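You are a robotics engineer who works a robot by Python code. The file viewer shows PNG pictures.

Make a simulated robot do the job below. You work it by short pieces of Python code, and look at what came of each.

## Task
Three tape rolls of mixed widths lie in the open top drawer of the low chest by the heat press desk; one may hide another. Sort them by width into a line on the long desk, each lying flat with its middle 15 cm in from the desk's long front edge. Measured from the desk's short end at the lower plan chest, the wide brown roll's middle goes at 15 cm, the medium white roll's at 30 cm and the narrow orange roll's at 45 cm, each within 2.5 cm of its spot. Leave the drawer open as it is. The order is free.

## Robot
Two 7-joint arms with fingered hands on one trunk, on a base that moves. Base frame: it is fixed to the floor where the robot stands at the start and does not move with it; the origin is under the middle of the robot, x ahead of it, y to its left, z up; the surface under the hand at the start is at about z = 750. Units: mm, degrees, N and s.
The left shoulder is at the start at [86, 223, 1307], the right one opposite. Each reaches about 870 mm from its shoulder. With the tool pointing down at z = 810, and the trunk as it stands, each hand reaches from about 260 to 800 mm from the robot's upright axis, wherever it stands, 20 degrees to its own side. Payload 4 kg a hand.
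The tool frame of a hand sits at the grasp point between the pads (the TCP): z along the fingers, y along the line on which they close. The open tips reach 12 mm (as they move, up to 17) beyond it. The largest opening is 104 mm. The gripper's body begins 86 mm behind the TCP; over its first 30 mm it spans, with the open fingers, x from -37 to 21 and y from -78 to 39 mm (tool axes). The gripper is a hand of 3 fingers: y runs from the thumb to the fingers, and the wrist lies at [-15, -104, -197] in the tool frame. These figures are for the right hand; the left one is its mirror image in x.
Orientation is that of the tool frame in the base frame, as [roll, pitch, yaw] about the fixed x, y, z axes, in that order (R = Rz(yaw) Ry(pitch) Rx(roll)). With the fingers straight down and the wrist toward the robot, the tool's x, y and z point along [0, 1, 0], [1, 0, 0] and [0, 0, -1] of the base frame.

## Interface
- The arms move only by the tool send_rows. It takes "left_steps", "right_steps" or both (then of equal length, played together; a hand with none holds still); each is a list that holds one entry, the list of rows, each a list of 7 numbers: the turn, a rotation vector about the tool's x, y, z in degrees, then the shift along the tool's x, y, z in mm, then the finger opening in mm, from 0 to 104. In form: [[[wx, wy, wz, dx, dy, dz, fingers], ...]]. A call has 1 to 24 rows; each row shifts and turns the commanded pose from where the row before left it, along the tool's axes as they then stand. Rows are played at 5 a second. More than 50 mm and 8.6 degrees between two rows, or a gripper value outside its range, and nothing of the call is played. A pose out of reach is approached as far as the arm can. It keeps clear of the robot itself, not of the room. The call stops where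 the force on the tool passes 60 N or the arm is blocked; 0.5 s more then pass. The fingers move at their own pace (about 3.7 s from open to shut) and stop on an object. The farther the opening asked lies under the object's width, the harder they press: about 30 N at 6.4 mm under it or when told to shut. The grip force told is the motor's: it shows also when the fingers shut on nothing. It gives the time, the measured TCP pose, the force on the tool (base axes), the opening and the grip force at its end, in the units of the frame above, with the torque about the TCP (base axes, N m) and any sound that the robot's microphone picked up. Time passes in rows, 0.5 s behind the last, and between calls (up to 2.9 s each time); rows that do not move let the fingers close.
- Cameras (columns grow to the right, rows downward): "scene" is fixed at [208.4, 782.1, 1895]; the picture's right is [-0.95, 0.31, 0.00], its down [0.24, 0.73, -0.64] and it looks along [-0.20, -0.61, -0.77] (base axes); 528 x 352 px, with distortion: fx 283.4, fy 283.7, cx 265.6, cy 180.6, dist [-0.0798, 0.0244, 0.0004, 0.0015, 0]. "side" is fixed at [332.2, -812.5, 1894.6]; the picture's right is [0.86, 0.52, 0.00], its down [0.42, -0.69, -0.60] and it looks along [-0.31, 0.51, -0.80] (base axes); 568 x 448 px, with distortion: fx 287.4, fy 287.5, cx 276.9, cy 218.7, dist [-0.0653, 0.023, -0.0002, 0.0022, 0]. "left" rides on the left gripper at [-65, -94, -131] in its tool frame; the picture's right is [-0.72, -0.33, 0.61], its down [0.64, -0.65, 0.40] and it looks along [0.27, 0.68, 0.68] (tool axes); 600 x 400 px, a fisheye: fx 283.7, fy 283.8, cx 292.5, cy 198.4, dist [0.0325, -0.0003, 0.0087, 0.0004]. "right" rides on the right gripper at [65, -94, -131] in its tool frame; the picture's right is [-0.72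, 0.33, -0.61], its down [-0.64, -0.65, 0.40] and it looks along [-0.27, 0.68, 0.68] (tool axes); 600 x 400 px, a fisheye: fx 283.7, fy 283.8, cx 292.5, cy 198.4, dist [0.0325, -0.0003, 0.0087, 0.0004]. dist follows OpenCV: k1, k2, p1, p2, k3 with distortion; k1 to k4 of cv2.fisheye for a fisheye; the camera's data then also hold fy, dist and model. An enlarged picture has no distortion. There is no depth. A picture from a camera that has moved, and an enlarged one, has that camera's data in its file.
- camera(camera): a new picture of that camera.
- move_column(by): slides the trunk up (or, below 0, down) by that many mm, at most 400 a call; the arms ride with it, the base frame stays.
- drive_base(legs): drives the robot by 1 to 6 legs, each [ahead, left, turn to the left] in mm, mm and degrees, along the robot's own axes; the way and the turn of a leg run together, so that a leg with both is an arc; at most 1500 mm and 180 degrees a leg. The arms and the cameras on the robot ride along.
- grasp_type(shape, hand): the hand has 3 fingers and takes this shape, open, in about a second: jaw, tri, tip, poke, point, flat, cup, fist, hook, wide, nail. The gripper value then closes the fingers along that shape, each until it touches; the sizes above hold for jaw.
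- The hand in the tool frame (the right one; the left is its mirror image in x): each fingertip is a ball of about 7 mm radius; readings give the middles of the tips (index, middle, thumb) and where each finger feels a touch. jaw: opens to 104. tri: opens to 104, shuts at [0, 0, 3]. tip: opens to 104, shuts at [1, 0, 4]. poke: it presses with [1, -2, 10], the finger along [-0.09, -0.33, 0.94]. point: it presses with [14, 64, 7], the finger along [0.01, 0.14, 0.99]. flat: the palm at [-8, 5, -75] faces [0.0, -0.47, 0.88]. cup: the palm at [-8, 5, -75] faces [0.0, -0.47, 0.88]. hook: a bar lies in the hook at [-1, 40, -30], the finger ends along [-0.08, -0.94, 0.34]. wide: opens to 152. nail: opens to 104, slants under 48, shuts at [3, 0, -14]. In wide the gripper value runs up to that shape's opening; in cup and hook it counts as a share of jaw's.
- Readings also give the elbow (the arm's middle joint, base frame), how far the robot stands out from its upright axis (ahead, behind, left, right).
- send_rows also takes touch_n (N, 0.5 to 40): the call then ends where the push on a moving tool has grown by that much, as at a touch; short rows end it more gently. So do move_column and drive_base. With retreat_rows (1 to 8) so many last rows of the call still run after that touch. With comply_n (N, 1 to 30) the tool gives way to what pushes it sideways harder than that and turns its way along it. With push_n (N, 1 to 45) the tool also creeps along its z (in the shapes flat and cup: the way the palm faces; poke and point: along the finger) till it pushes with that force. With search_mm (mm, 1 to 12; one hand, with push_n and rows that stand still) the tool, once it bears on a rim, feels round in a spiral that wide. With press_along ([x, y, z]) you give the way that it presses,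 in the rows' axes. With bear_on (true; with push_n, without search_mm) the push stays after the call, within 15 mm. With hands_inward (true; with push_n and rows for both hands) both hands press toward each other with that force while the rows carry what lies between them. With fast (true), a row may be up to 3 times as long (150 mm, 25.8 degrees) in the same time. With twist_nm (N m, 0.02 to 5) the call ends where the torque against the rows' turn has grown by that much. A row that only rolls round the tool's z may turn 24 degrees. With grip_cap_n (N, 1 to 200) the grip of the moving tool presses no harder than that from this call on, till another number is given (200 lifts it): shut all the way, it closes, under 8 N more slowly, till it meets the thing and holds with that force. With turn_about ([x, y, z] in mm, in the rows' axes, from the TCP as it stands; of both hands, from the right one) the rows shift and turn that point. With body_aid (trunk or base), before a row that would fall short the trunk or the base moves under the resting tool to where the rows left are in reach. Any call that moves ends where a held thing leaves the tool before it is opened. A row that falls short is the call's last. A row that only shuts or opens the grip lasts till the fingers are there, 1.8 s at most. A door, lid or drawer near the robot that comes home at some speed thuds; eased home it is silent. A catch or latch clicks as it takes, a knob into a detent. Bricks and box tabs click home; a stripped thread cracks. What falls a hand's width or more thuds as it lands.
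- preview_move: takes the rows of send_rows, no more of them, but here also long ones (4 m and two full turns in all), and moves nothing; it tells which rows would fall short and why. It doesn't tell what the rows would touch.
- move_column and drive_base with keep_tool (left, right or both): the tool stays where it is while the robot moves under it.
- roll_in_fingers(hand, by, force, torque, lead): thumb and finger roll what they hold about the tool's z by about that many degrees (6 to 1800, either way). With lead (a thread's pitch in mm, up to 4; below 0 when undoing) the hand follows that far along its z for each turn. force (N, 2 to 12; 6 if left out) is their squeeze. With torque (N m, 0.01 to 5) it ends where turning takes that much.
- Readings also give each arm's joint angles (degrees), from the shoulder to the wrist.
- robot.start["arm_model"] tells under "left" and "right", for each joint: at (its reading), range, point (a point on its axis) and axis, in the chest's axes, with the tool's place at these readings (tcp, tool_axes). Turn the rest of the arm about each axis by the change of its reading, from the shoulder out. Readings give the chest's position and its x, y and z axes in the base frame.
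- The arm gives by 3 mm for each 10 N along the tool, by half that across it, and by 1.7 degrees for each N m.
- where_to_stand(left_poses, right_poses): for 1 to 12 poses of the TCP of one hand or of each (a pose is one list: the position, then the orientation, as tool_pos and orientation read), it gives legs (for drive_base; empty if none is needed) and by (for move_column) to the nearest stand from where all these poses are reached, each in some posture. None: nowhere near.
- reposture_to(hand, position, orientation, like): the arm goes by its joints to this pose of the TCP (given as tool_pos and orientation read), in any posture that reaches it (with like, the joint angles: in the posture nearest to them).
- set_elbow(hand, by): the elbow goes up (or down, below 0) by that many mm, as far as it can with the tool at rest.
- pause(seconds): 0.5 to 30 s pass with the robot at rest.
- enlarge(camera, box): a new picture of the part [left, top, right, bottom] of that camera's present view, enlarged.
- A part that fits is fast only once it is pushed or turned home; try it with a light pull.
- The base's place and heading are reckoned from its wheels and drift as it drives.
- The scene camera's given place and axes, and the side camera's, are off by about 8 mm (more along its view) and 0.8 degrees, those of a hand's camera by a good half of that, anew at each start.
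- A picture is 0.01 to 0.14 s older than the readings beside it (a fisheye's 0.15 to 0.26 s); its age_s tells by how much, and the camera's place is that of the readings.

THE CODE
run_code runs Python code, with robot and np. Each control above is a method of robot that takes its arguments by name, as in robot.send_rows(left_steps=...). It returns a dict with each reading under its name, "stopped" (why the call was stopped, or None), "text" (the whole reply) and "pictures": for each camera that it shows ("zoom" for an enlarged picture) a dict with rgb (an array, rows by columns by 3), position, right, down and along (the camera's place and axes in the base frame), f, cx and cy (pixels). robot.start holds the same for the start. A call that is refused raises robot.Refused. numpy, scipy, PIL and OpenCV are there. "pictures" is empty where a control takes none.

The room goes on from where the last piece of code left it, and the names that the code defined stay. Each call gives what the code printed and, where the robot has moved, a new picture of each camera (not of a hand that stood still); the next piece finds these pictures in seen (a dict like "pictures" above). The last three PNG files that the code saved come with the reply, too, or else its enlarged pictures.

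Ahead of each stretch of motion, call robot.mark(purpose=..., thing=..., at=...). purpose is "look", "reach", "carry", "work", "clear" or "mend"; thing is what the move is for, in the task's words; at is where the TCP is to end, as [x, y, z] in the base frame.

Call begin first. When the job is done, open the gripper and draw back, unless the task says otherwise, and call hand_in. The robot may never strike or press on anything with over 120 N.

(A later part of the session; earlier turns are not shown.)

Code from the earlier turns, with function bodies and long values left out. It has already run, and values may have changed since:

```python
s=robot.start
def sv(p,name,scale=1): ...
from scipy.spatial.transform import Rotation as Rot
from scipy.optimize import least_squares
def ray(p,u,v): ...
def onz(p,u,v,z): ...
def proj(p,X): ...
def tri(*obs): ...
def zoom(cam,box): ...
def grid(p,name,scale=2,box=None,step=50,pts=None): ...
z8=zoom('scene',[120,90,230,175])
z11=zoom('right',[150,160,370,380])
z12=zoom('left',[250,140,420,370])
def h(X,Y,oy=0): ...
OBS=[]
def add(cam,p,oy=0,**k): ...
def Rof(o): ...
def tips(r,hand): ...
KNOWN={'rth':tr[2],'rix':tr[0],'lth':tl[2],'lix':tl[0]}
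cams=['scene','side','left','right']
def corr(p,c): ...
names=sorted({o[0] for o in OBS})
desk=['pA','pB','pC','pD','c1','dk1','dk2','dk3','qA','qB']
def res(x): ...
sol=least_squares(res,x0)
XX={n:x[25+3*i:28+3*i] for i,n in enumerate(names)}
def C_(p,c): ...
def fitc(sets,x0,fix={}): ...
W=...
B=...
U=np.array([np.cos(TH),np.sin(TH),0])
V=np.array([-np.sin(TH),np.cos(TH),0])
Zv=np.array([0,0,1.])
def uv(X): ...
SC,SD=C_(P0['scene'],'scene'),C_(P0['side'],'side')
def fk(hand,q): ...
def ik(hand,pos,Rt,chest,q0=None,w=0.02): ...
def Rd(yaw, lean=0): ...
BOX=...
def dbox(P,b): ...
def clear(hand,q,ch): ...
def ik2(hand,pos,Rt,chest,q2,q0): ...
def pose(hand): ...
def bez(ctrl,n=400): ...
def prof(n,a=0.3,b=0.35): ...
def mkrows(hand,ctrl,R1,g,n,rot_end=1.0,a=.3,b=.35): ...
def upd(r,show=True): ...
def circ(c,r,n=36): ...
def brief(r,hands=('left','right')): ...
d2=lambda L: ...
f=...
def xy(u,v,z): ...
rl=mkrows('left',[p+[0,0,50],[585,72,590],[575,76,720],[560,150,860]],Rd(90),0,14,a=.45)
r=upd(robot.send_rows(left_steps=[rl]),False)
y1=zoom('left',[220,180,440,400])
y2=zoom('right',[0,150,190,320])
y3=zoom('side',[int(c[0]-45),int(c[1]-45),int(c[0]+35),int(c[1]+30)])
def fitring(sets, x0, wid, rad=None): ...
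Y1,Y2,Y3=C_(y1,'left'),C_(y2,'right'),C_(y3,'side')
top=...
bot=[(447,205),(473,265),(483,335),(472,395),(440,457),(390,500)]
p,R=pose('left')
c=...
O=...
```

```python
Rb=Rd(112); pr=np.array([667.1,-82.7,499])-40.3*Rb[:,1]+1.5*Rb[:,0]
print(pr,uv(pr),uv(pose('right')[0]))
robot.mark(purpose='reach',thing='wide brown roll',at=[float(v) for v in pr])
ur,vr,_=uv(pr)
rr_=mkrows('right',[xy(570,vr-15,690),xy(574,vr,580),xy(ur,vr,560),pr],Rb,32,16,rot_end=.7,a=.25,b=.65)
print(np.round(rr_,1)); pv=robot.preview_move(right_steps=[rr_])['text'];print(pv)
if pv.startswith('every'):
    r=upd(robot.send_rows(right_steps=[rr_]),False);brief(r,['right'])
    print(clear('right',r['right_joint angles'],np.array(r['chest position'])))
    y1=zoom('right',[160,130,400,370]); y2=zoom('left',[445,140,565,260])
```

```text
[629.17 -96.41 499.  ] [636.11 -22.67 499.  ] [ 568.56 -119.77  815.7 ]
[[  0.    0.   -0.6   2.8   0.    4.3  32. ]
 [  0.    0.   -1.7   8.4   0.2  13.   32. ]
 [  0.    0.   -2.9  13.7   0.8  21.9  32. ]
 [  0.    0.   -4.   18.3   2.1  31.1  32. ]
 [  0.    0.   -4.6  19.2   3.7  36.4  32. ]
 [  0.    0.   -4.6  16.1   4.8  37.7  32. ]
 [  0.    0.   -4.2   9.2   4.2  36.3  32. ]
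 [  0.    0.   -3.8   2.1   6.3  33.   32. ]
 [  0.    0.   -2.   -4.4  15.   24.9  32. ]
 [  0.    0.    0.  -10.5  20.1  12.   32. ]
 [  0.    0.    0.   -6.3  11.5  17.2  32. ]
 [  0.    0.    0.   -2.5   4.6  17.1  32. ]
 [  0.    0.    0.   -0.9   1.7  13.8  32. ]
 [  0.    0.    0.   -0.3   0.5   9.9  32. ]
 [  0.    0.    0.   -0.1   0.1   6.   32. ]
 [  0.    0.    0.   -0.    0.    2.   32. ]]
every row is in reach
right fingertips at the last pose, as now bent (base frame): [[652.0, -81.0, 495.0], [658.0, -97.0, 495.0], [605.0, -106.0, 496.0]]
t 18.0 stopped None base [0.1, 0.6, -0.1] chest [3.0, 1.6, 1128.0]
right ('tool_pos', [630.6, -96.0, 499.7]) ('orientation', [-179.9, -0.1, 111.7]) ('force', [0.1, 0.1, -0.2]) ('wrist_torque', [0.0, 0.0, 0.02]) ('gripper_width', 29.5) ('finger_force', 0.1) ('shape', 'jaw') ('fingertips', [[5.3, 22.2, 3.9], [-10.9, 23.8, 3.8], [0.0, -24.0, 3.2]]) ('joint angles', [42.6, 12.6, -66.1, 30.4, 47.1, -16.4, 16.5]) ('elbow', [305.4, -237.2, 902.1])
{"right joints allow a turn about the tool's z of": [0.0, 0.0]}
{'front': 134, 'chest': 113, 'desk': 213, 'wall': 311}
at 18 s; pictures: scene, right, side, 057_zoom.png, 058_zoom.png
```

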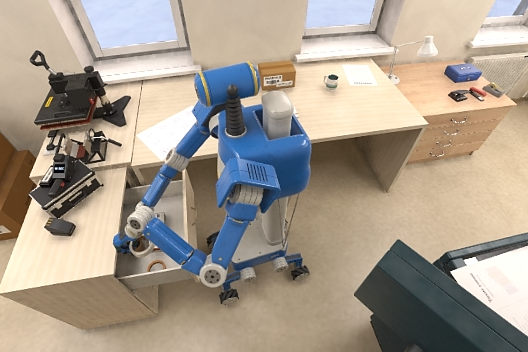

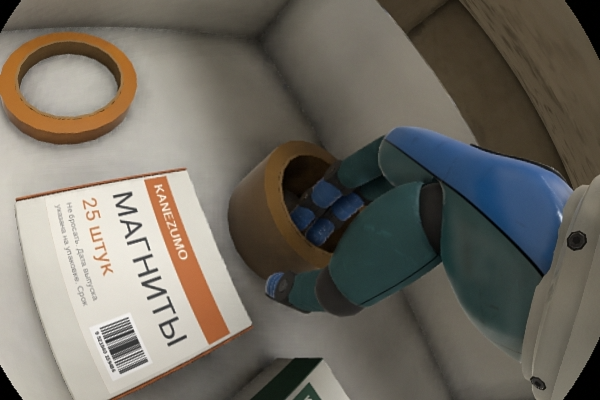

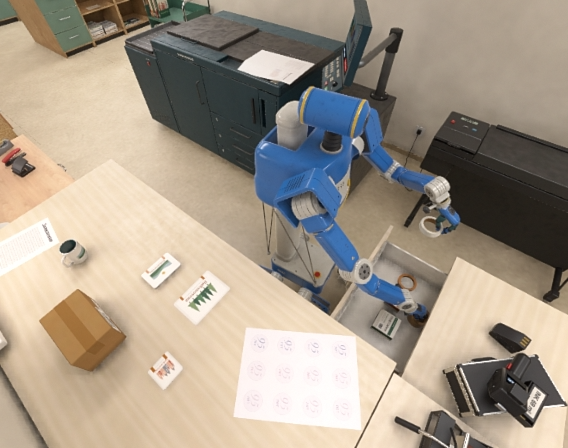

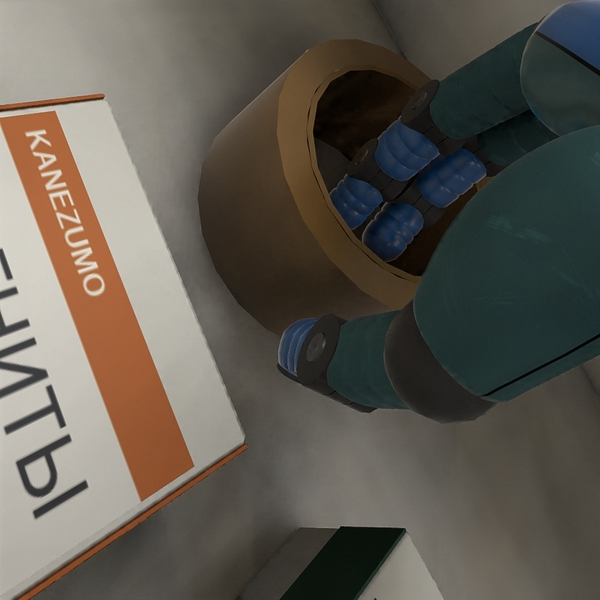

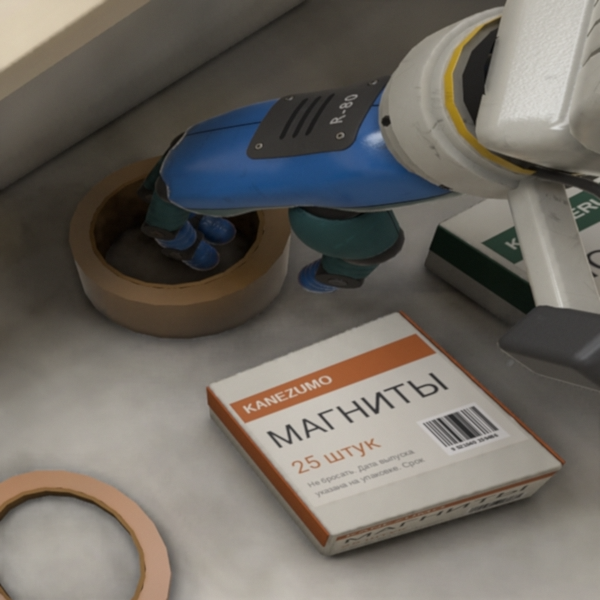

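```python
r=upd(robot.send_rows(right_steps=[[[0,0,0,0,0,0,0]]*2]),False);brief(r,['right'])
y1=zoom('right',[200,120,380,300]); y2=zoom('left',[445,140,545,240])
```

```text
t 19.6 stopped None base [0.1, 0.6, -0.1] chest [2.9, 1.6, 1128.0]
right ('tool_pos', [631.0, -97.3, 500.1]) ('orientation', [-179.9, -0.1, 111.7]) ('force', [0.4, 0.7, -0.4]) ('mean force', [-0.16, 0.08, -0.17]) ('wrist_torque', [0.01, 0.0, -0.01]) ('gripper_width', 8.7) ('finger_force', 29.8) ('shape', 'jaw') ('fingertips', [[9.3, 10.1, 3.7], [-11.0, 13.6, 4.5], [-1.7, -11.9, 2.1]]) ('touch', [[8.3, 6.2, 3.0], [-14.5, 10.5, 5.5], [-2.1, -7.8, 3.2]]) ('joint angles', [42.5, 12.9, -66.0, 31.0, 46.6, -16.6, 16.9]) ('elbow', [305.6, -242.2, 902.2])
{"right joints allow a turn about the tool's z of": [0.0, 0.0]}
at 20 s; pictures: scene, right, side, 061_zoom.png, 062_zoom.png
```

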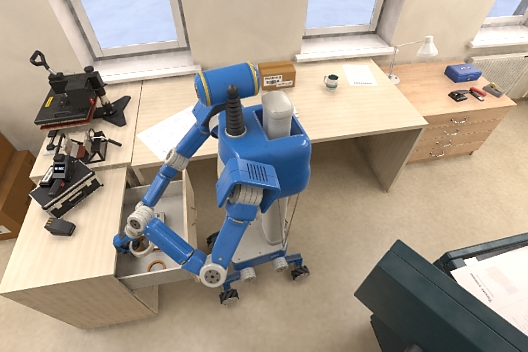

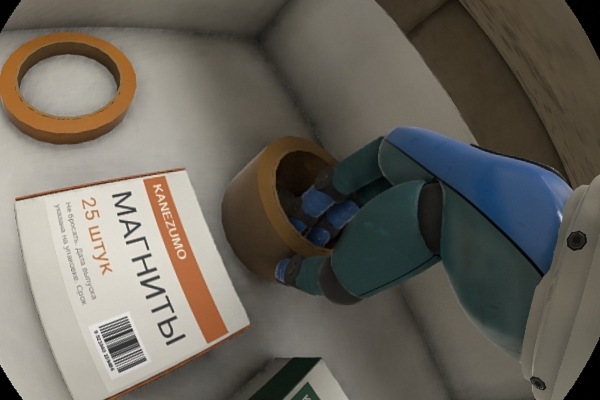

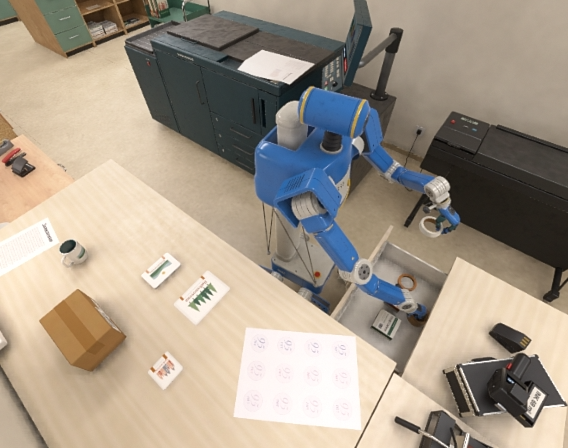

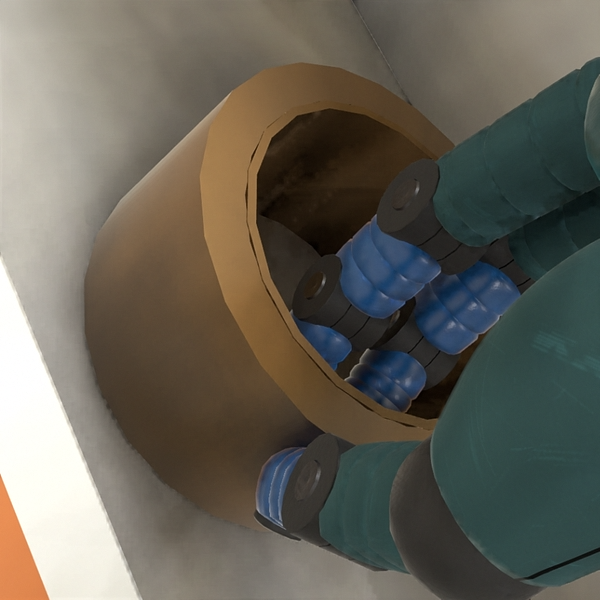

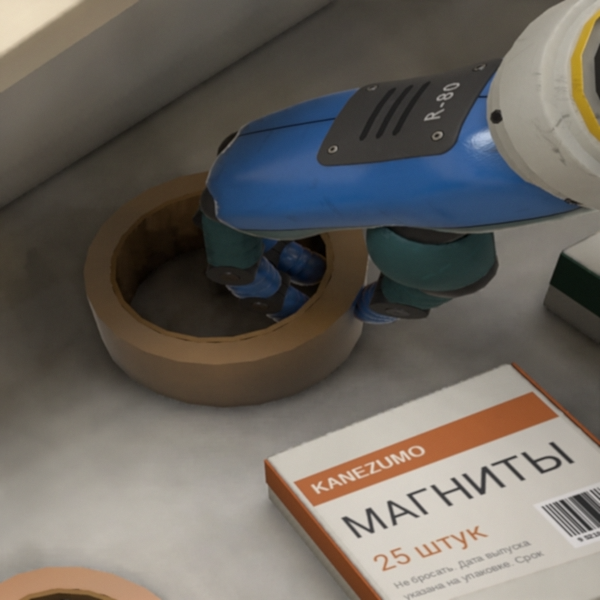

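```python
robot.mark(purpose='carry',thing='wide brown roll',at=[float(v) for v in xy(-1080,-468,788)])
ur,vr,zr=uv(pose('right')[0])
rr_=mkrows('right',[xy(ur,vr,558),xy(556,vr-10,645),xy(545,vr-30,760),[515,-150,870]],None,0,20,a=.6,b=.3)
pv=robot.preview_move(right_steps=[rr_])['text'];print(pv)
if pv.startswith('every'):
    r=upd(robot.send_rows(right_steps=[rr_]),False);brief(r)
    y1=zoom('right',[200,120,380,300])
    c=proj(SD,pose('right')[0])[0]; y2=zoom('side',[int(c[0]-35),int(c[1]-40),int(c[0]+45),int(c[1]+30)])
    c=proj(SC,pose('right')[0])[0]; y3=zoom('scene',[int(c[0]-45),int(c[1]-35),int(c[0]+35),int(c[1]+30)])
```

```text
every row is in reach
right fingertips at the last pose, as now bent (base frame): [[519.0, -137.0, 865.0], [530.0, -154.0, 865.0], [503.0, -155.0, 867.0]]
t 21.9 stopped stopped in row 10 (right hand): the held thing left the tool; the commanded pose is now the measured one base [0.1, 0.6, -0.1] chest [2.9, -0.8, 1127.9]
left ('tool_pos', [559.8, 151.6, 861.0]) ('orientation', [179.7, 0.1, 89.8]) ('force', [-0.5, 0.2, -0.3]) ('wrist_torque', [0.01, -0.02, 0.0]) ('gripper_width', 3.2) ('finger_force', 30.3) ('shape', 'jaw') ('fingertips', [[-5.6, 8.0, 5.2], [9.9, 7.9, 3.3], [0.9, -11.4, 2.6]]) ('touch', [[-4.6, 3.9, 3.5], [9.0, 3.0, 2.2], [-0.5, -8.6, 3.2]]) ('joint angles', [28.1, 29.8, -21.9, 117.4, 20.2, -96.4, 38.5]) ('elbow', [251.9, 359.7, 896.1])
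right ('tool_pos', [576.1, -96.6, 616.7]) ('orientation', [180.0, -0.1, 111.7]) ('force', [-0.2, -0.2, -1.1]) ('wrist_torque', [-0.01, 0.0, -0.05]) ('gripper_width', 0.0) ('finger_force', 13.8) ('shape', 'jaw') ('fingertips', [[5.9, 6.9, 4.5], [-10.8, 4.9, 3.5], [0.3, -4.9, 3.0]]) ('joint angles', [33.8, 34.8, -59.0, 83.9, 24.4, -44.8, 40.4]) ('elbow', [266.9, -367.1, 915.6])
{"right joints allow a turn about the tool's z of": [130.0, -30.0], 'stopped in row 10 (right hand)': 'the held thing left the tool; the commanded pose is now the measured one'}
at 22 s; pictures: scene, right, side, 066_zoom.png, 067_zoom.png, 068_zoom.png
```

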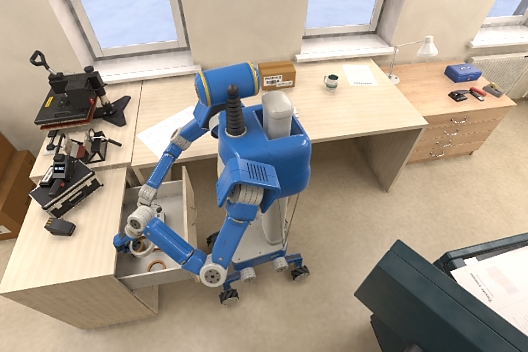

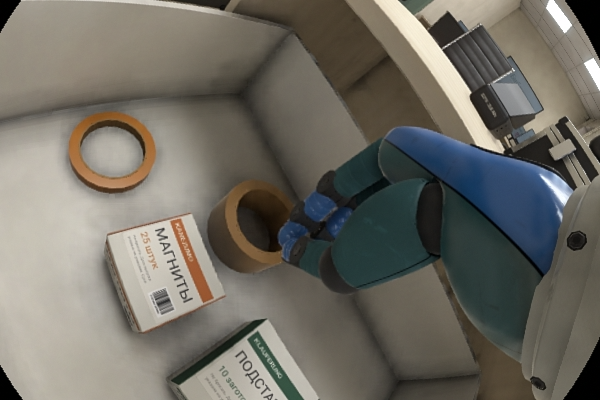

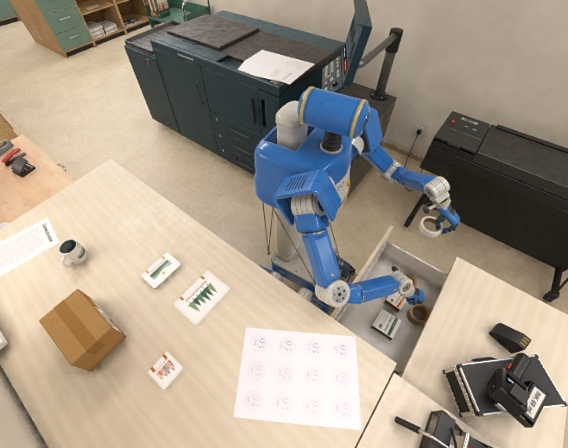

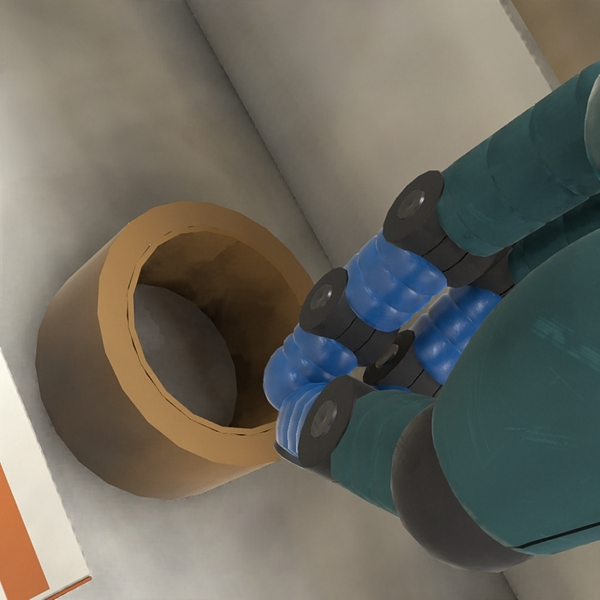

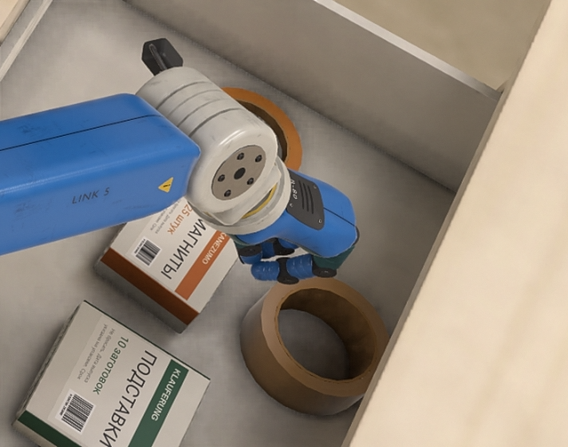

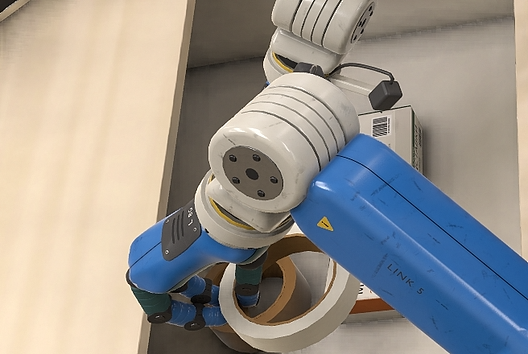

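```python
y4=zoom('left',[445,140,580,275]); y5=zoom('right',[90,160,330,400])
Y1,Y2,Y4,Y5=C_(y1,'right'),C_(y2,'side'),C_(y4,'left'),C_(y5,'right')
B2=fitc([(Y1,0,d2([(112,240),(135,216),(163,203),(198,201),(236,211),(272,233),(304,268),(98,280),(98,325),(112,372),(143,420),(188,453),(238,466),(275,461)])),
 (Y2,0,d2([(261,318),(270,292),(345,283),(372,306),(388,338),(365,390),(335,397),(300,385),(272,355)]))],B[0]);print(B2,uv(B2[0][:3]))
model=np.vstack([circ(O[0],O[0][3]),circ(B2[0],B2[0][3])]+[XX[k] for k in XX if k[0] in 'og'])
grid(y4,'a.png',pts=proj(Y4,model)); grid(y5,'b.png',pts=proj(Y5,model))
p0,R0=np.array(s['right_tool_pos']),Rof(s['right_orientation'])
Z8,Z11=C_(z8,'scene'),C_(z11,'right')
for nm,a,b in[('thumb IP disc',(430,293),(680,762)),('thumb MCP',(400,255),(985,635)),('tip',(451,309),(610,900)),('index DIP disc',(258,340),(905,80)),('index PIP disc',(260,308),(995,22))]:
    X,e=tri((Z8,*h(*a)),(Z11,*h(*b)));print(nm,R0.T@(X-p0),e)
```

```text
(array([662.77, -69.25, 509.11,  48.65]), 1.39) [666.33   8.2  509.11]
thumb IP disc [ 10.03 -52.12 -19.59] [0.5, 0.5]
thumb MCP [  5.66 -42.18 -49.92] [1.6, 1.6]
tip [ -0.7  -59.29   3.8 ] [1.0, 1.0]
index DIP disc [ 14.73  53.6  -13.37] [0.1, 0.1]
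index PIP disc [ 17.39  44.26 -38.15] [0.4, 0.4]
at 22 s; pictures: a.png, b.png
```

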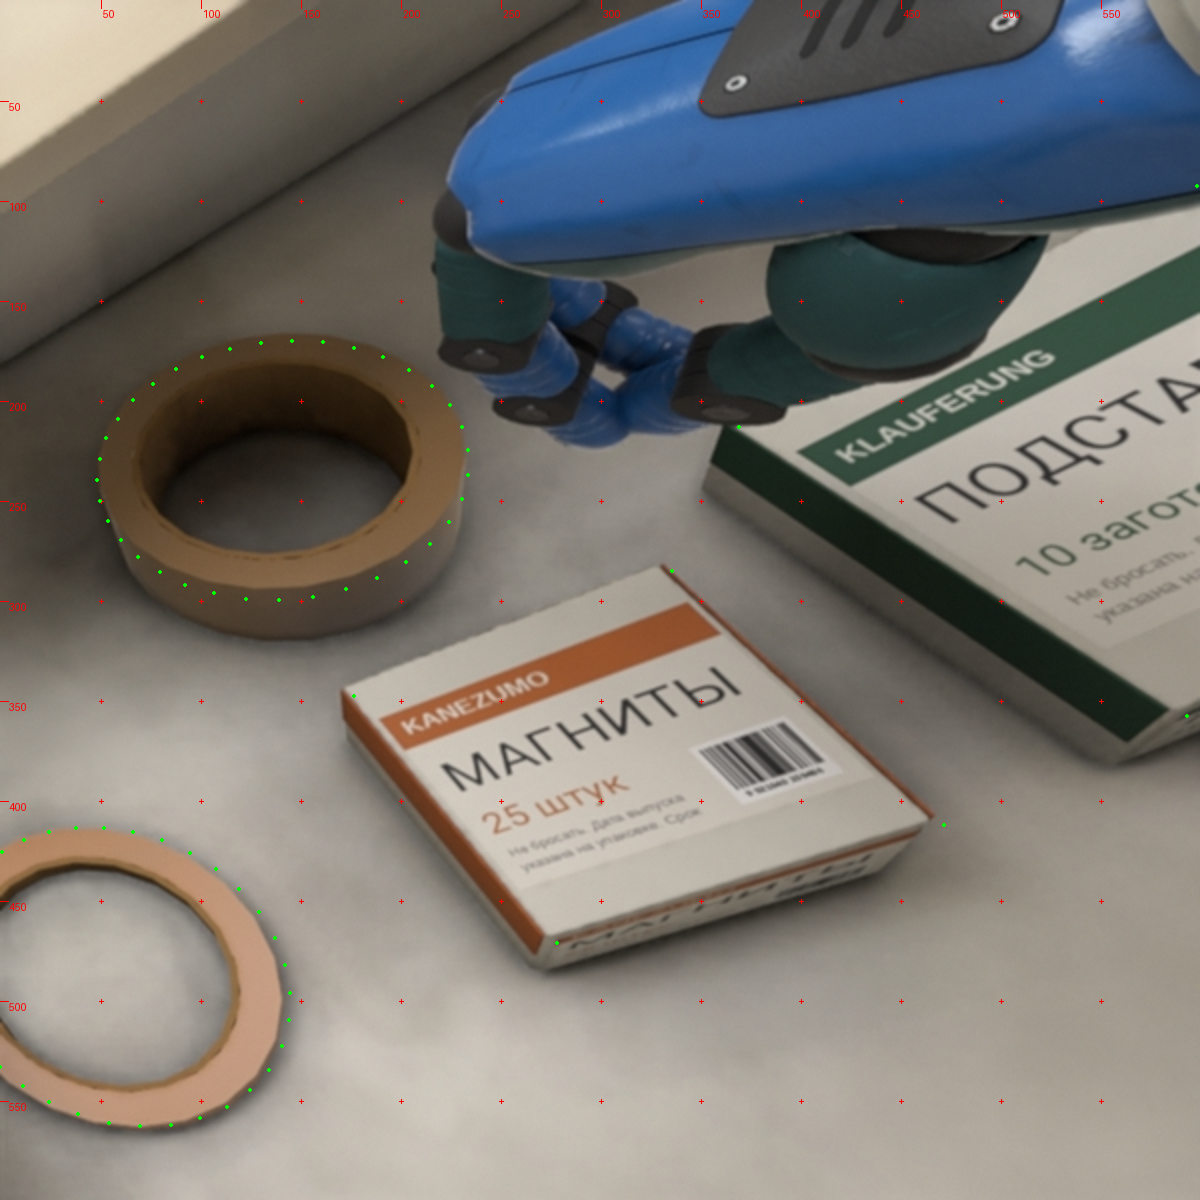

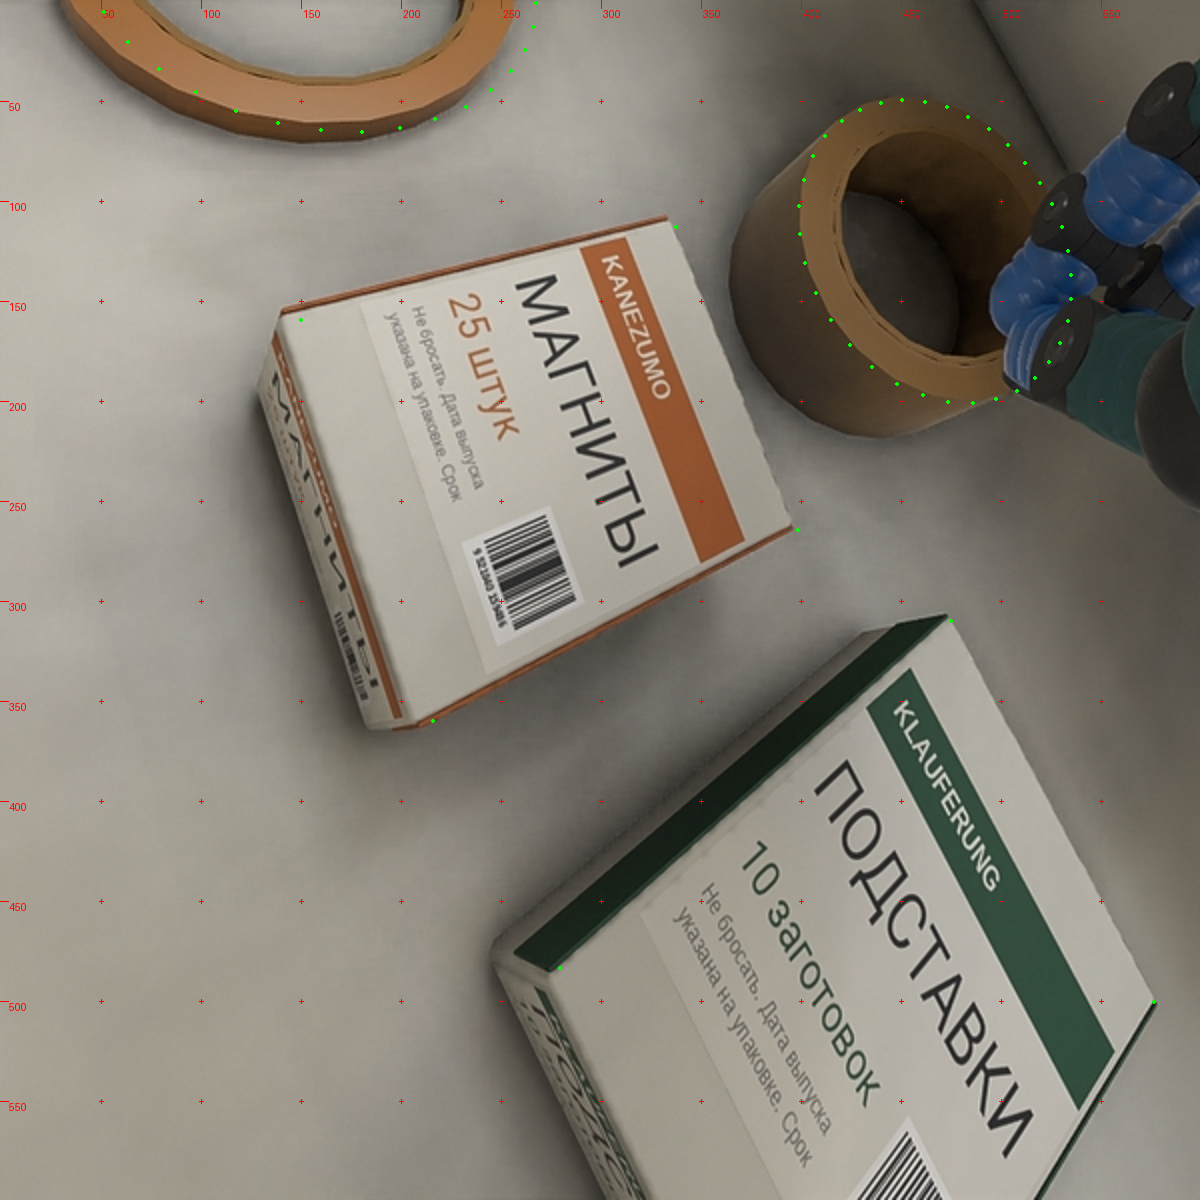

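```python
r=robot.camera(camera='left');print(r['text'])
y6=zoom('left',[220,180,440,400]); grid(y6,'a.png',pts=top+bot)
add('left',y4,oTL=(344,687),oTR=(663,564),oBR=(931,817),oBL=(545,937),gTL=(730,422),gBL=(1174,709))
add('right',y5,oTL=(669,219),oTR=(792,525),oBR=(417,725),oBL=(283,313),gTL=(948,615),gTR=(1156,1001),gBL=(553,972))
x=sol.x.copy(); sol=least_squares(res,x);x=sol.x
CC={c:x[6*i:6*i+6] for i,c in enumerate(cams)}
XX={n:x[25+3*i:28+3*i] for i,n in enumerate(names)}
print(sol.cost,x[24]);print(CC)
for n in ['oTL','oTR','gTL','chc','dk1','dk2','dk3']: print(n,XX[n],uv(XX[n]))
rr=sol.fun[:2*len(OBS)].reshape(-1,2)*.7
print([(o[0],o[1],e.round(1).tolist()) for o,e in zip(OBS,rr) if np.linalg.norm(e)>1.3])
print(np.linalg.norm(XX['pA']-XX['pB']),np.linalg.norm(XX['pB']-XX['pC']),np.linalg.norm(XX['qA']-XX['qB']))
Y1,Y2,Y4,Y5=C_(y1,'right'),C_(y2,'side'),C_(y4,'left'),C_(y5,'right')
s1=(Y1,0,d2([(112,240),(135,216),(163,203),(198,201),(236,211),(272,233),(304,268),(98,280),(98,325),(112,372),(143,420),(188,453),(238,466),(275,461)]))
s4=(Y4,0,[(98,465),(120,405),(185,357),(275,334),(365,341),(432,380),(466,442),(452,510),(385,565),(280,589),(175,578),(115,530)])
B2=fitc([s1,s4],B[0]);print(B2,uv(B2[0][:3]));print(fitc([s1],B[0],{3:47.5}))
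```

```text
taken
51.33658384551562 752.6702039069801
{'scene': array([ -0.9 ,   0.64,   0.13,  -2.1 ,  -0.73, -11.59]), 'side': array([ 0.39, -0.8 ,  0.46, -2.36,  2.12,  9.17]), 'left': array([  0.29,  -0.47,  -0.68,   5.18,   0.41, -18.17]), 'right': array([ 0.24, -0.67,  0.3 , -1.03,  1.65,  4.68])}
oTL [588.33 -29.06 514.83] [587.73  39.47 514.83]
oTR [ 572.18 -106.57  514.89] [580.69 -39.39 514.89]
gTL [ 595.41 -150.22  509.76] [608.83 -80.05 509.76]
chc [689.95 166.95 722.48] [665.88 245.96 722.48]
dk1 [-1249.27  -214.12   752.59] [-1215.94  -357.77   752.59]
dk2 [ 580.23 -428.69  752.62] [ 626.09 -358.39  752.62]
dk3 [-1357.7  -1097.37   752.67] [-1221.05 -1247.65   752.67]
[('oBR', 'right', [0.4, -1.4])]
294.1897595618587 418.26878723810876 209.47527598204368
(array([661.9 , -71.02, 510.98,  48.77]), 0.57) [665.66   6.34 510.98]
(array([658.19, -70.52, 515.04,  47.5 ]), 0.2)
at 22 s; pictures: a.png
```

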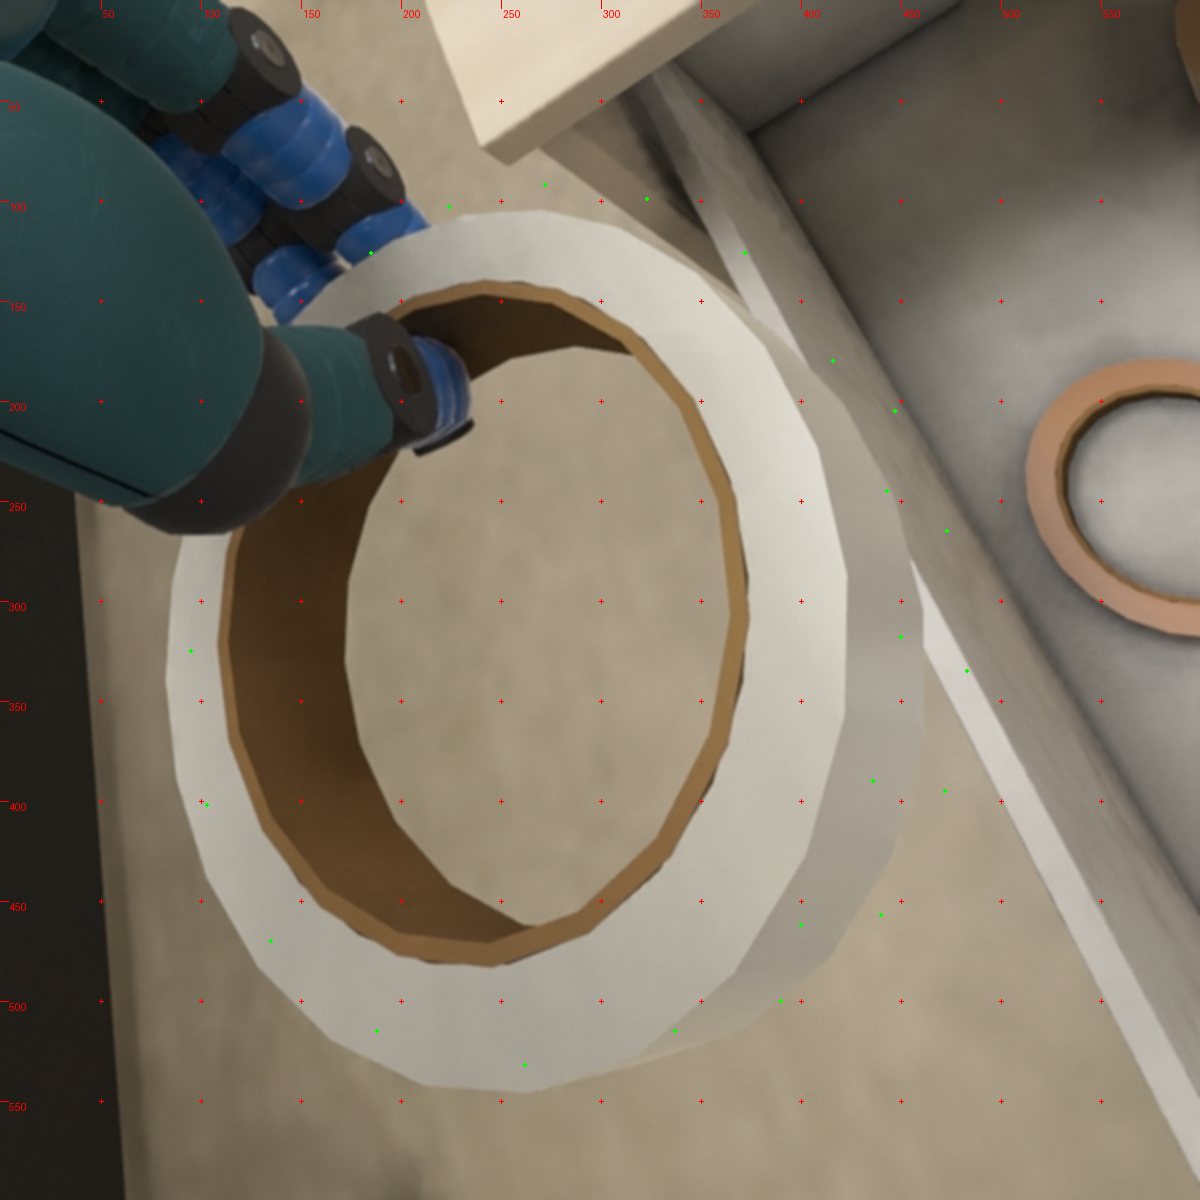

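```python
add('left',z12,lth=(562,945),lix=(298,243),lmi=(232,307))
add('right',z11,rth=(608,900),rix=(886,133),rmi=(955,202))
nom=np.array([[6,59,3],[-11,59,4],[0,-60,2.]])
for hd,k,m in(('left','l',-1),('right','r',1)):
    T=np.array(s[hd+'_tool_pos'])+(nom*[m,1,1])@Rof(s[hd+'_orientation']).T
    KNOWN[k+'ix'],KNOWN[k+'mi'],KNOWN[k+'th']=T
names=sorted({o[0] for o in OBS})
shots={id(y4):0,id(y5):1}; keep=[y4,y5]
def corr2(p,c):
    q=corr(p,c[:6]);q['f']=p['f']*(1+c[6]/100)
    if 'fy' in p:q['fy']=p['fy']*(1+c[6]/100)
    return q
def res2(x):
    C={c:x[7*i:7*i+7] for i,c in enumerate(cams)};zd=x[28];S=x[29:41].reshape(2,6)
    X={n:x[41+3*i:44+3*i] for i,n in enumerate(names)}
    r=[];cache={}
    for n,c,p,uv_ in OBS:
        if id(p) not in cache: cache[id(p)]=corr2(p,C[c]+(np.r_[S[shots[id(p)]],0] if id(p) in shots else 0))
        r+=list((proj(cache[id(p)],X[n])[0]-uv_)/(2 if n in KNOWN else 0.7))
    for c in cams:
        k=1 if c in('scene','side') else .55
        r+=list(C[c][:3]/(0.6*k))+list(C[c][3:6]/(np.array([6,6,10])*k))+[C[c][6]/.5]
    r+=list((S/np.array([.2,.2,.2,1.5,1.5,1.5])).ravel())
    for n in KNOWN: r+=list((X[n]-KNOWN[n])/1.)
    for n in desk: r.append((X[n][2]-zd)/.5)
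    r.append((zd-750)/5)
    for g in('o','g'):
        zz=[X[g+k][2] for k in('TL','TR','BR','BL')];r+=list((zz-np.mean(zz))/.5)
    return np.array(r)
x0=np.concatenate([np.zeros(28),[750],np.zeros(12)]+[XX.get(n,KNOWN.get(n)) for n in names])
sol=least_squares(res2,x0);x=sol.x
CC={c:x[7*i:7*i+7] for i,c in enumerate(cams)};XX={n:x[41+3*i:44+3*i] for i,n in enumerate(names)}
def C_(p,c): return corr2(p,CC[c])
print(sol.cost,x[28],x[29:41]);print(CC)
for n in ['oTL','oTR','gTL','chc','dk1','dk2','dk3']: print(n,XX[n],uv(XX[n]))
print(np.linalg.norm(XX['pA']-XX['pB']),np.linalg.norm(XX['pB']-XX['pC']),np.linalg.norm(XX['qA']-XX['qB']))
print({n:XX[n]-KNOWN[n] for n in KNOWN})
Y6=C_(y6,'left');p,R=pose('left')
top2=[h(*a) for a in [(463,215),(541,209),(617,227),(696,276),(765,344),(818,450),(847,575),(845,715),(806,855),(735,973),(640,1053),(530,1092),(425,1085),(330,1040),(258,966),(206,877),(177,780),(166,680),(173,580)]]
bot2=[h(*a) for a in [(845,407),(895,497),(922,605),(923,725),(893,850),(830,962)]]
for a,b in((top,bot),(top2,bot2)):
    c,n,rad,e=fitring([(Y6,'top',a),(Y6,'bot',b)],p+[-42,0,10],25,47.5);print(R.T@(c-p),R.T@n,rad,e,'top above TCP',(c-p)@n)
s1=(C_(y1,'right'),)+s1[1:];s4=(C_(y4,'left'),)+s4[1:]
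B2=fitc([s1,s4],B[0]);print(B2,uv(B2[0][:3]));print(fitc([s1],B[0],{3:47.5}),fitc([s4],B[0],{3:47.5}))
```

```text
33.40813279222582 751.6170433062906 [-0.21  0.09 -0.11  1.16  0.32 -0.41 -0.16  0.14  0.18  0.38  0.37  1.66]
{'scene': array([ -0.89,   0.63,   0.13,  -1.63,   0.69, -10.97,   0.01]), 'side': array([ 0.33, -0.83,  0.47, -1.05,  0.75,  9.36,  0.11]), 'left': array([  0.07,   0.15,  -0.58,   0.54,  -1.55, -11.35,   0.07]), 'right': array([ 0.29, -0.38,  0.16, -3.89,  0.89,  4.12, -0.3 ])}
oTL [588.38 -28.53 513.91] [587.72  40.01 513.91]
oTR [ 572.21 -105.93  513.94] [580.64 -38.75 513.94]
gTL [ 595.31 -149.57  509.06] [608.65 -79.41 509.06]
chc [689.65 167.89 721.44] [665.48 246.86 721.44]
dk1 [-1248.47  -213.46   751.53] [-1215.23  -357.02   751.53]
dk2 [ 581.34 -427.26  751.47] [ 627.03 -356.85  751.47]
dk3 [-1357.03 -1096.64   751.62] [-1220.47 -1246.83   751.62]
294.7397090882184 418.4487245244103 209.31937609343143
{'rth': array([ 0.34,  0.08, -0.03]), 'rix': array([-0.02,  0.19, -0.08]), 'lth': array([-0.61, -0.58, -0.47]), 'lix': array([ 0.19, -0.15,  0.22]), 'lmi': array([0.2 , 0.26, 0.38]), 'rmi': array([-0.  , -0.02,  0.  ])}
[ -4.46 -42.95 -12.23] [-0.04  0.03 -1.  ] 47.50040313192534 0.3596157639089188 top above TCP 11.260399335513567
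[  1.   -43.3  -12.18] [-0.01  0.01 -1.  ] 47.50027938317623 0.11221790410948577 top above TCP 11.527898501537901
(array([663.65, -69.68, 508.2 ,  49.22]), 0.71) [667.25   7.87 508.2 ]
(array([656.6, -69. , 515.8,  47.5]), 0.18) (array([657.87, -65.56, 523.33,  47.5 ]), 0.57)
at 22 s; pictures: none, as the robot has not moved
```

```python
Rb=Rd(122); bc=np.array([660.3,-69.5,484]); pr=bc-41*Rb[:,1]+2.5*Rb[:,0]
print(pr,uv(pr))
robot.mark(purpose='mend',thing='wide brown roll',at=[float(v) for v in pr])
r=upd(robot.move_column(by=-25,keep_tool='left'),False);brief(r)
ur,vr,_=uv(pr)
rr_=mkrows('right',[xy(ur,vr,555),pr+[0,0,45],pr],Rb,27,15,rot_end=.5,a=.45,b=.5)
pv=robot.preview_move(right_steps=[rr_])['text'];print(pv);print(np.round(rr_,1))
if pv.startswith('every') and not r['stopped']:
    r=upd(robot.send_rows(right_steps=[rr_]),False);brief(r,['right'])
    y1=zoom('right',[190,100,400,310]); y2=zoom('left',[445,140,555,250])
```

```text
[624.21 -89.11 484.  ] [630.33 -16.   484.  ]
t 23.1 stopped None base [0.1, 0.6, -0.1] chest [3.1, 0.7, 1103.6]
left ('tool_pos', [560.1, 151.4, 860.9]) ('orientation', [179.7, 0.1, 89.8]) ('force', [0.1, -0.1, -1.2]) ('wrist_torque', [-0.04, -0.07, 0.0]) ('gripper_width', 3.2) ('finger_force', 30.0) ('shape', 'jaw') ('fingertips', [[-5.6, 8.0, 5.2], [9.9, 7.9, 3.3], [-0.9, -12.0, 2.9]]) ('touch', [[-5.2, 3.7, 5.0], [9.0, 2.8, 2.9], [-1.2, -8.5, 3.1]]) ('joint angles', [30.7, 29.9, -20.5, 118.4, 21.9, -100.0, 38.4]) ('elbow', [264.2, 355.1, 878.3])
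right ('tool_pos', [575.4, -95.7, 593.6]) ('orientation', [-179.9, -0.1, 111.7]) ('force', [0.2, 0.5, -0.5]) ('wrist_torque', [-0.01, -0.03, 0.0]) ('gripper_width', 0.0) ('finger_force', 3.0) ('shape', 'jaw') ('fingertips', [[6.8, 6.0, 3.3], [-11.1, 4.1, 3.2], [-1.4, -4.1, 1.8]]) ('joint angles', [33.8, 34.8, -59.0, 83.8, 24.6, -44.8, 40.4]) ('elbow', [269.9, -369.4, 888.0])
{}
every row is in reach
right fingertips at the last pose, as now bent (base frame): [[627.0, -80.0, 478.0], [635.0, -97.0, 478.0], [623.0, -93.0, 480.0]]
[[-0.  -0.  -0.2 -0.2  0.9  0.8 27. ]
 [-0.  -0.  -0.6 -0.7  2.8  2.3 27. ]
 [-0.  -0.  -1.  -1.2  4.6  3.8 27. ]
 [-0.  -0.  -1.4 -1.8  6.4  5.4 27. ]
 [-0.  -0.  -1.7 -2.5  8.   7.2 27. ]
 [-0.  -0.  -2.1 -3.2  9.3  9.2 27. ]
 [-0.  -0.  -2.5 -3.8  9.9 11.8 27. ]
 [-0.  -0.  -0.8 -2.1  4.8 15.2 27. ]
 [ 0.   0.   0.  -0.  -0.  14.3 27. ]
 [ 0.   0.   0.   0.   0.  12.1 27. ]
 [ 0.   0.   0.  -0.  -0.   9.9 27. ]
 [ 0.   0.   0.  -0.  -0.   7.7 27. ]
 [ 0.   0.   0.  -0.  -0.   5.5 27. ]
 [ 0.   0.   0.  -0.  -0.   3.3 27. ]
 [ 0.   0.   0.  -0.  -0.   1.1 27. ]]
t 26.4 stopped None base [0.1, 0.6, -0.1] chest [3.4, 1.1, 1103.6]
right ('tool_pos', [626.3, -89.0, 481.6]) ('orientation', [179.9, 0.1, 122.0]) ('force', [0.0, -0.8, -0.2]) ('wrist_torque', [-0.02, -0.02, 0.0]) ('gripper_width', 27.0) ('finger_force', 0.1) ('shape', 'jaw') ('fingertips', [[5.5, 21.2, 3.9], [-11.2, 21.2, 4.0], [0.1, -21.1, 3.5]]) ('joint angles', [44.0, 15.4, -70.9, 33.4, 70.8, -15.8, -9.1]) ('elbow', [313.9, -253.5, 885.9])
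{"right joints allow a turn about the tool's z of": [0.0, 0.0]}
at 26 s; pictures: scene, right, side, 077_zoom.png, 078_zoom.png
```

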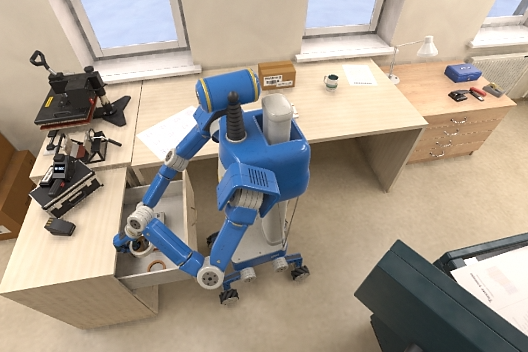

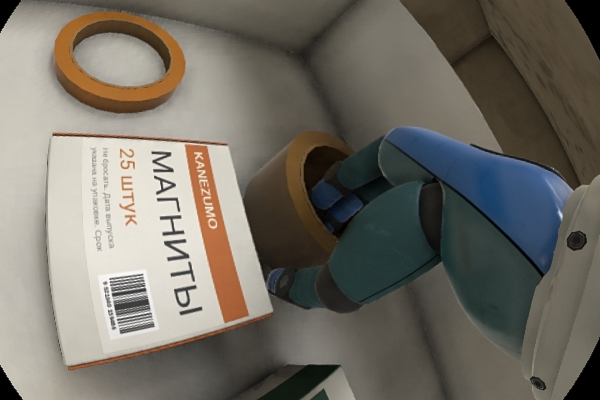

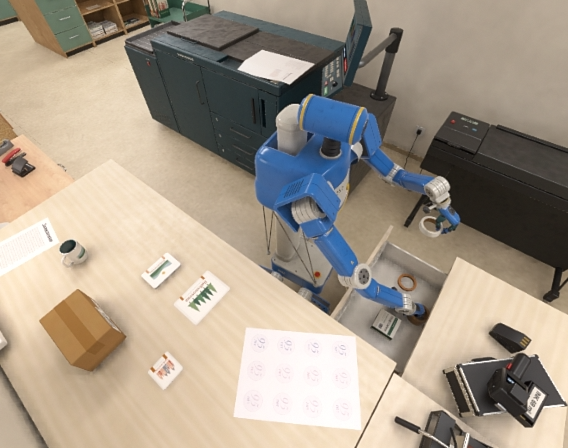

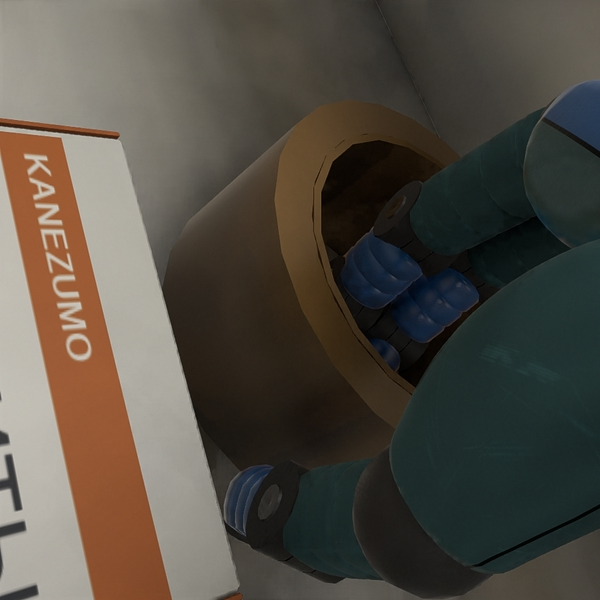

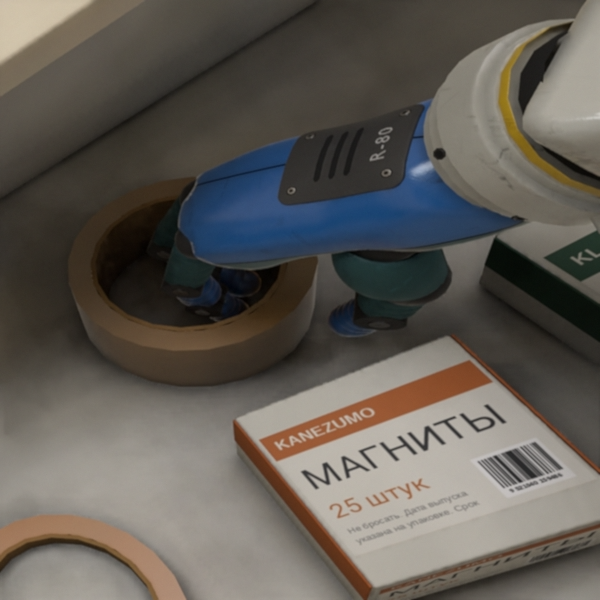

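```python
r=upd(robot.send_rows(right_steps=[[[0,0,0,0,0,0,0]]*4]),False);brief(r,['right'])
y0=zoom('left',[445,140,555,250])
p,R=pose('right')
robot.mark(purpose='mend',thing='wide brown roll',at=[float(v) for v in p+[0,0,25]])
rr_=mkrows('right',[p+[0,0,25]],None,0,6,a=.5,b=.5)+[[0,0,0,0,0,0,0]]*3
r=upd(robot.send_rows(right_steps=[rr_]),False);brief(r,['right'])
y1=zoom('right',[190,100,400,310]); y2=zoom('left',[445,140,555,250])
```

```text
t 28.4 stopped None base [0.1, 0.6, -0.1] chest [3.4, 1.0, 1103.6]
right ('tool_pos', [625.2, -89.2, 481.3]) ('orientation', [180.0, 0.1, 121.9]) ('force', [0.2, -0.2, 0.5]) ('mean force', [-0.06, 0.09, 0.13]) ('wrist_torque', [0.04, -0.03, -0.01]) ('gripper_width', 10.3) ('finger_force', 30.0) ('shape', 'jaw') ('fingertips', [[2.0, 13.4, 3.1], [-10.9, 13.4, 2.4], [1.0, -9.3, 2.2]]) ('touch', [[3.2, 9.4, 4.1], [-11.0, 8.2, 2.4], [0.2, -4.4, 1.9]]) ('joint angles', [44.0, 15.4, -70.9, 33.4, 70.6, -15.7, -8.9]) ('elbow', [313.9, -253.5, 885.9])
{"right joints allow a turn about the tool's z of": [0.0, 0.0]}
t 30.3 stopped None base [0.1, 0.6, -0.1] chest [3.6, 0.9, 1103.2]
right ('tool_pos', [624.7, -90.2, 506.2]) ('orientation', [-179.9, 0.1, 122.1]) ('force', [-0.2, -0.2, -1.7]) ('mean force', [-0.05, -0.01, -1.25]) ('wrist_torque', [-0.02, 0.02, -0.02]) ('gripper_width', 10.3) ('finger_force', 29.9) ('shape', 'jaw') ('fingertips', [[2.0, 13.4, 3.1], [-11.1, 12.8, 4.0], [-0.2, -10.0, 2.1]]) ('touch', [[2.8, 9.2, 3.1], [-12.2, 9.6, 2.7], [-0.8, -4.4, 2.7]]) ('joint angles', [44.5, 21.6, -72.8, 45.4, 56.6, -19.3, 8.9]) ('elbow', [316.1, -286.5, 898.6])
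{"right joints allow a turn about the tool's z of": [0.0, 0.0]}
at 30 s; pictures: scene, right, side, 081_zoom.png, 083_zoom.png, 084_zoom.png
```

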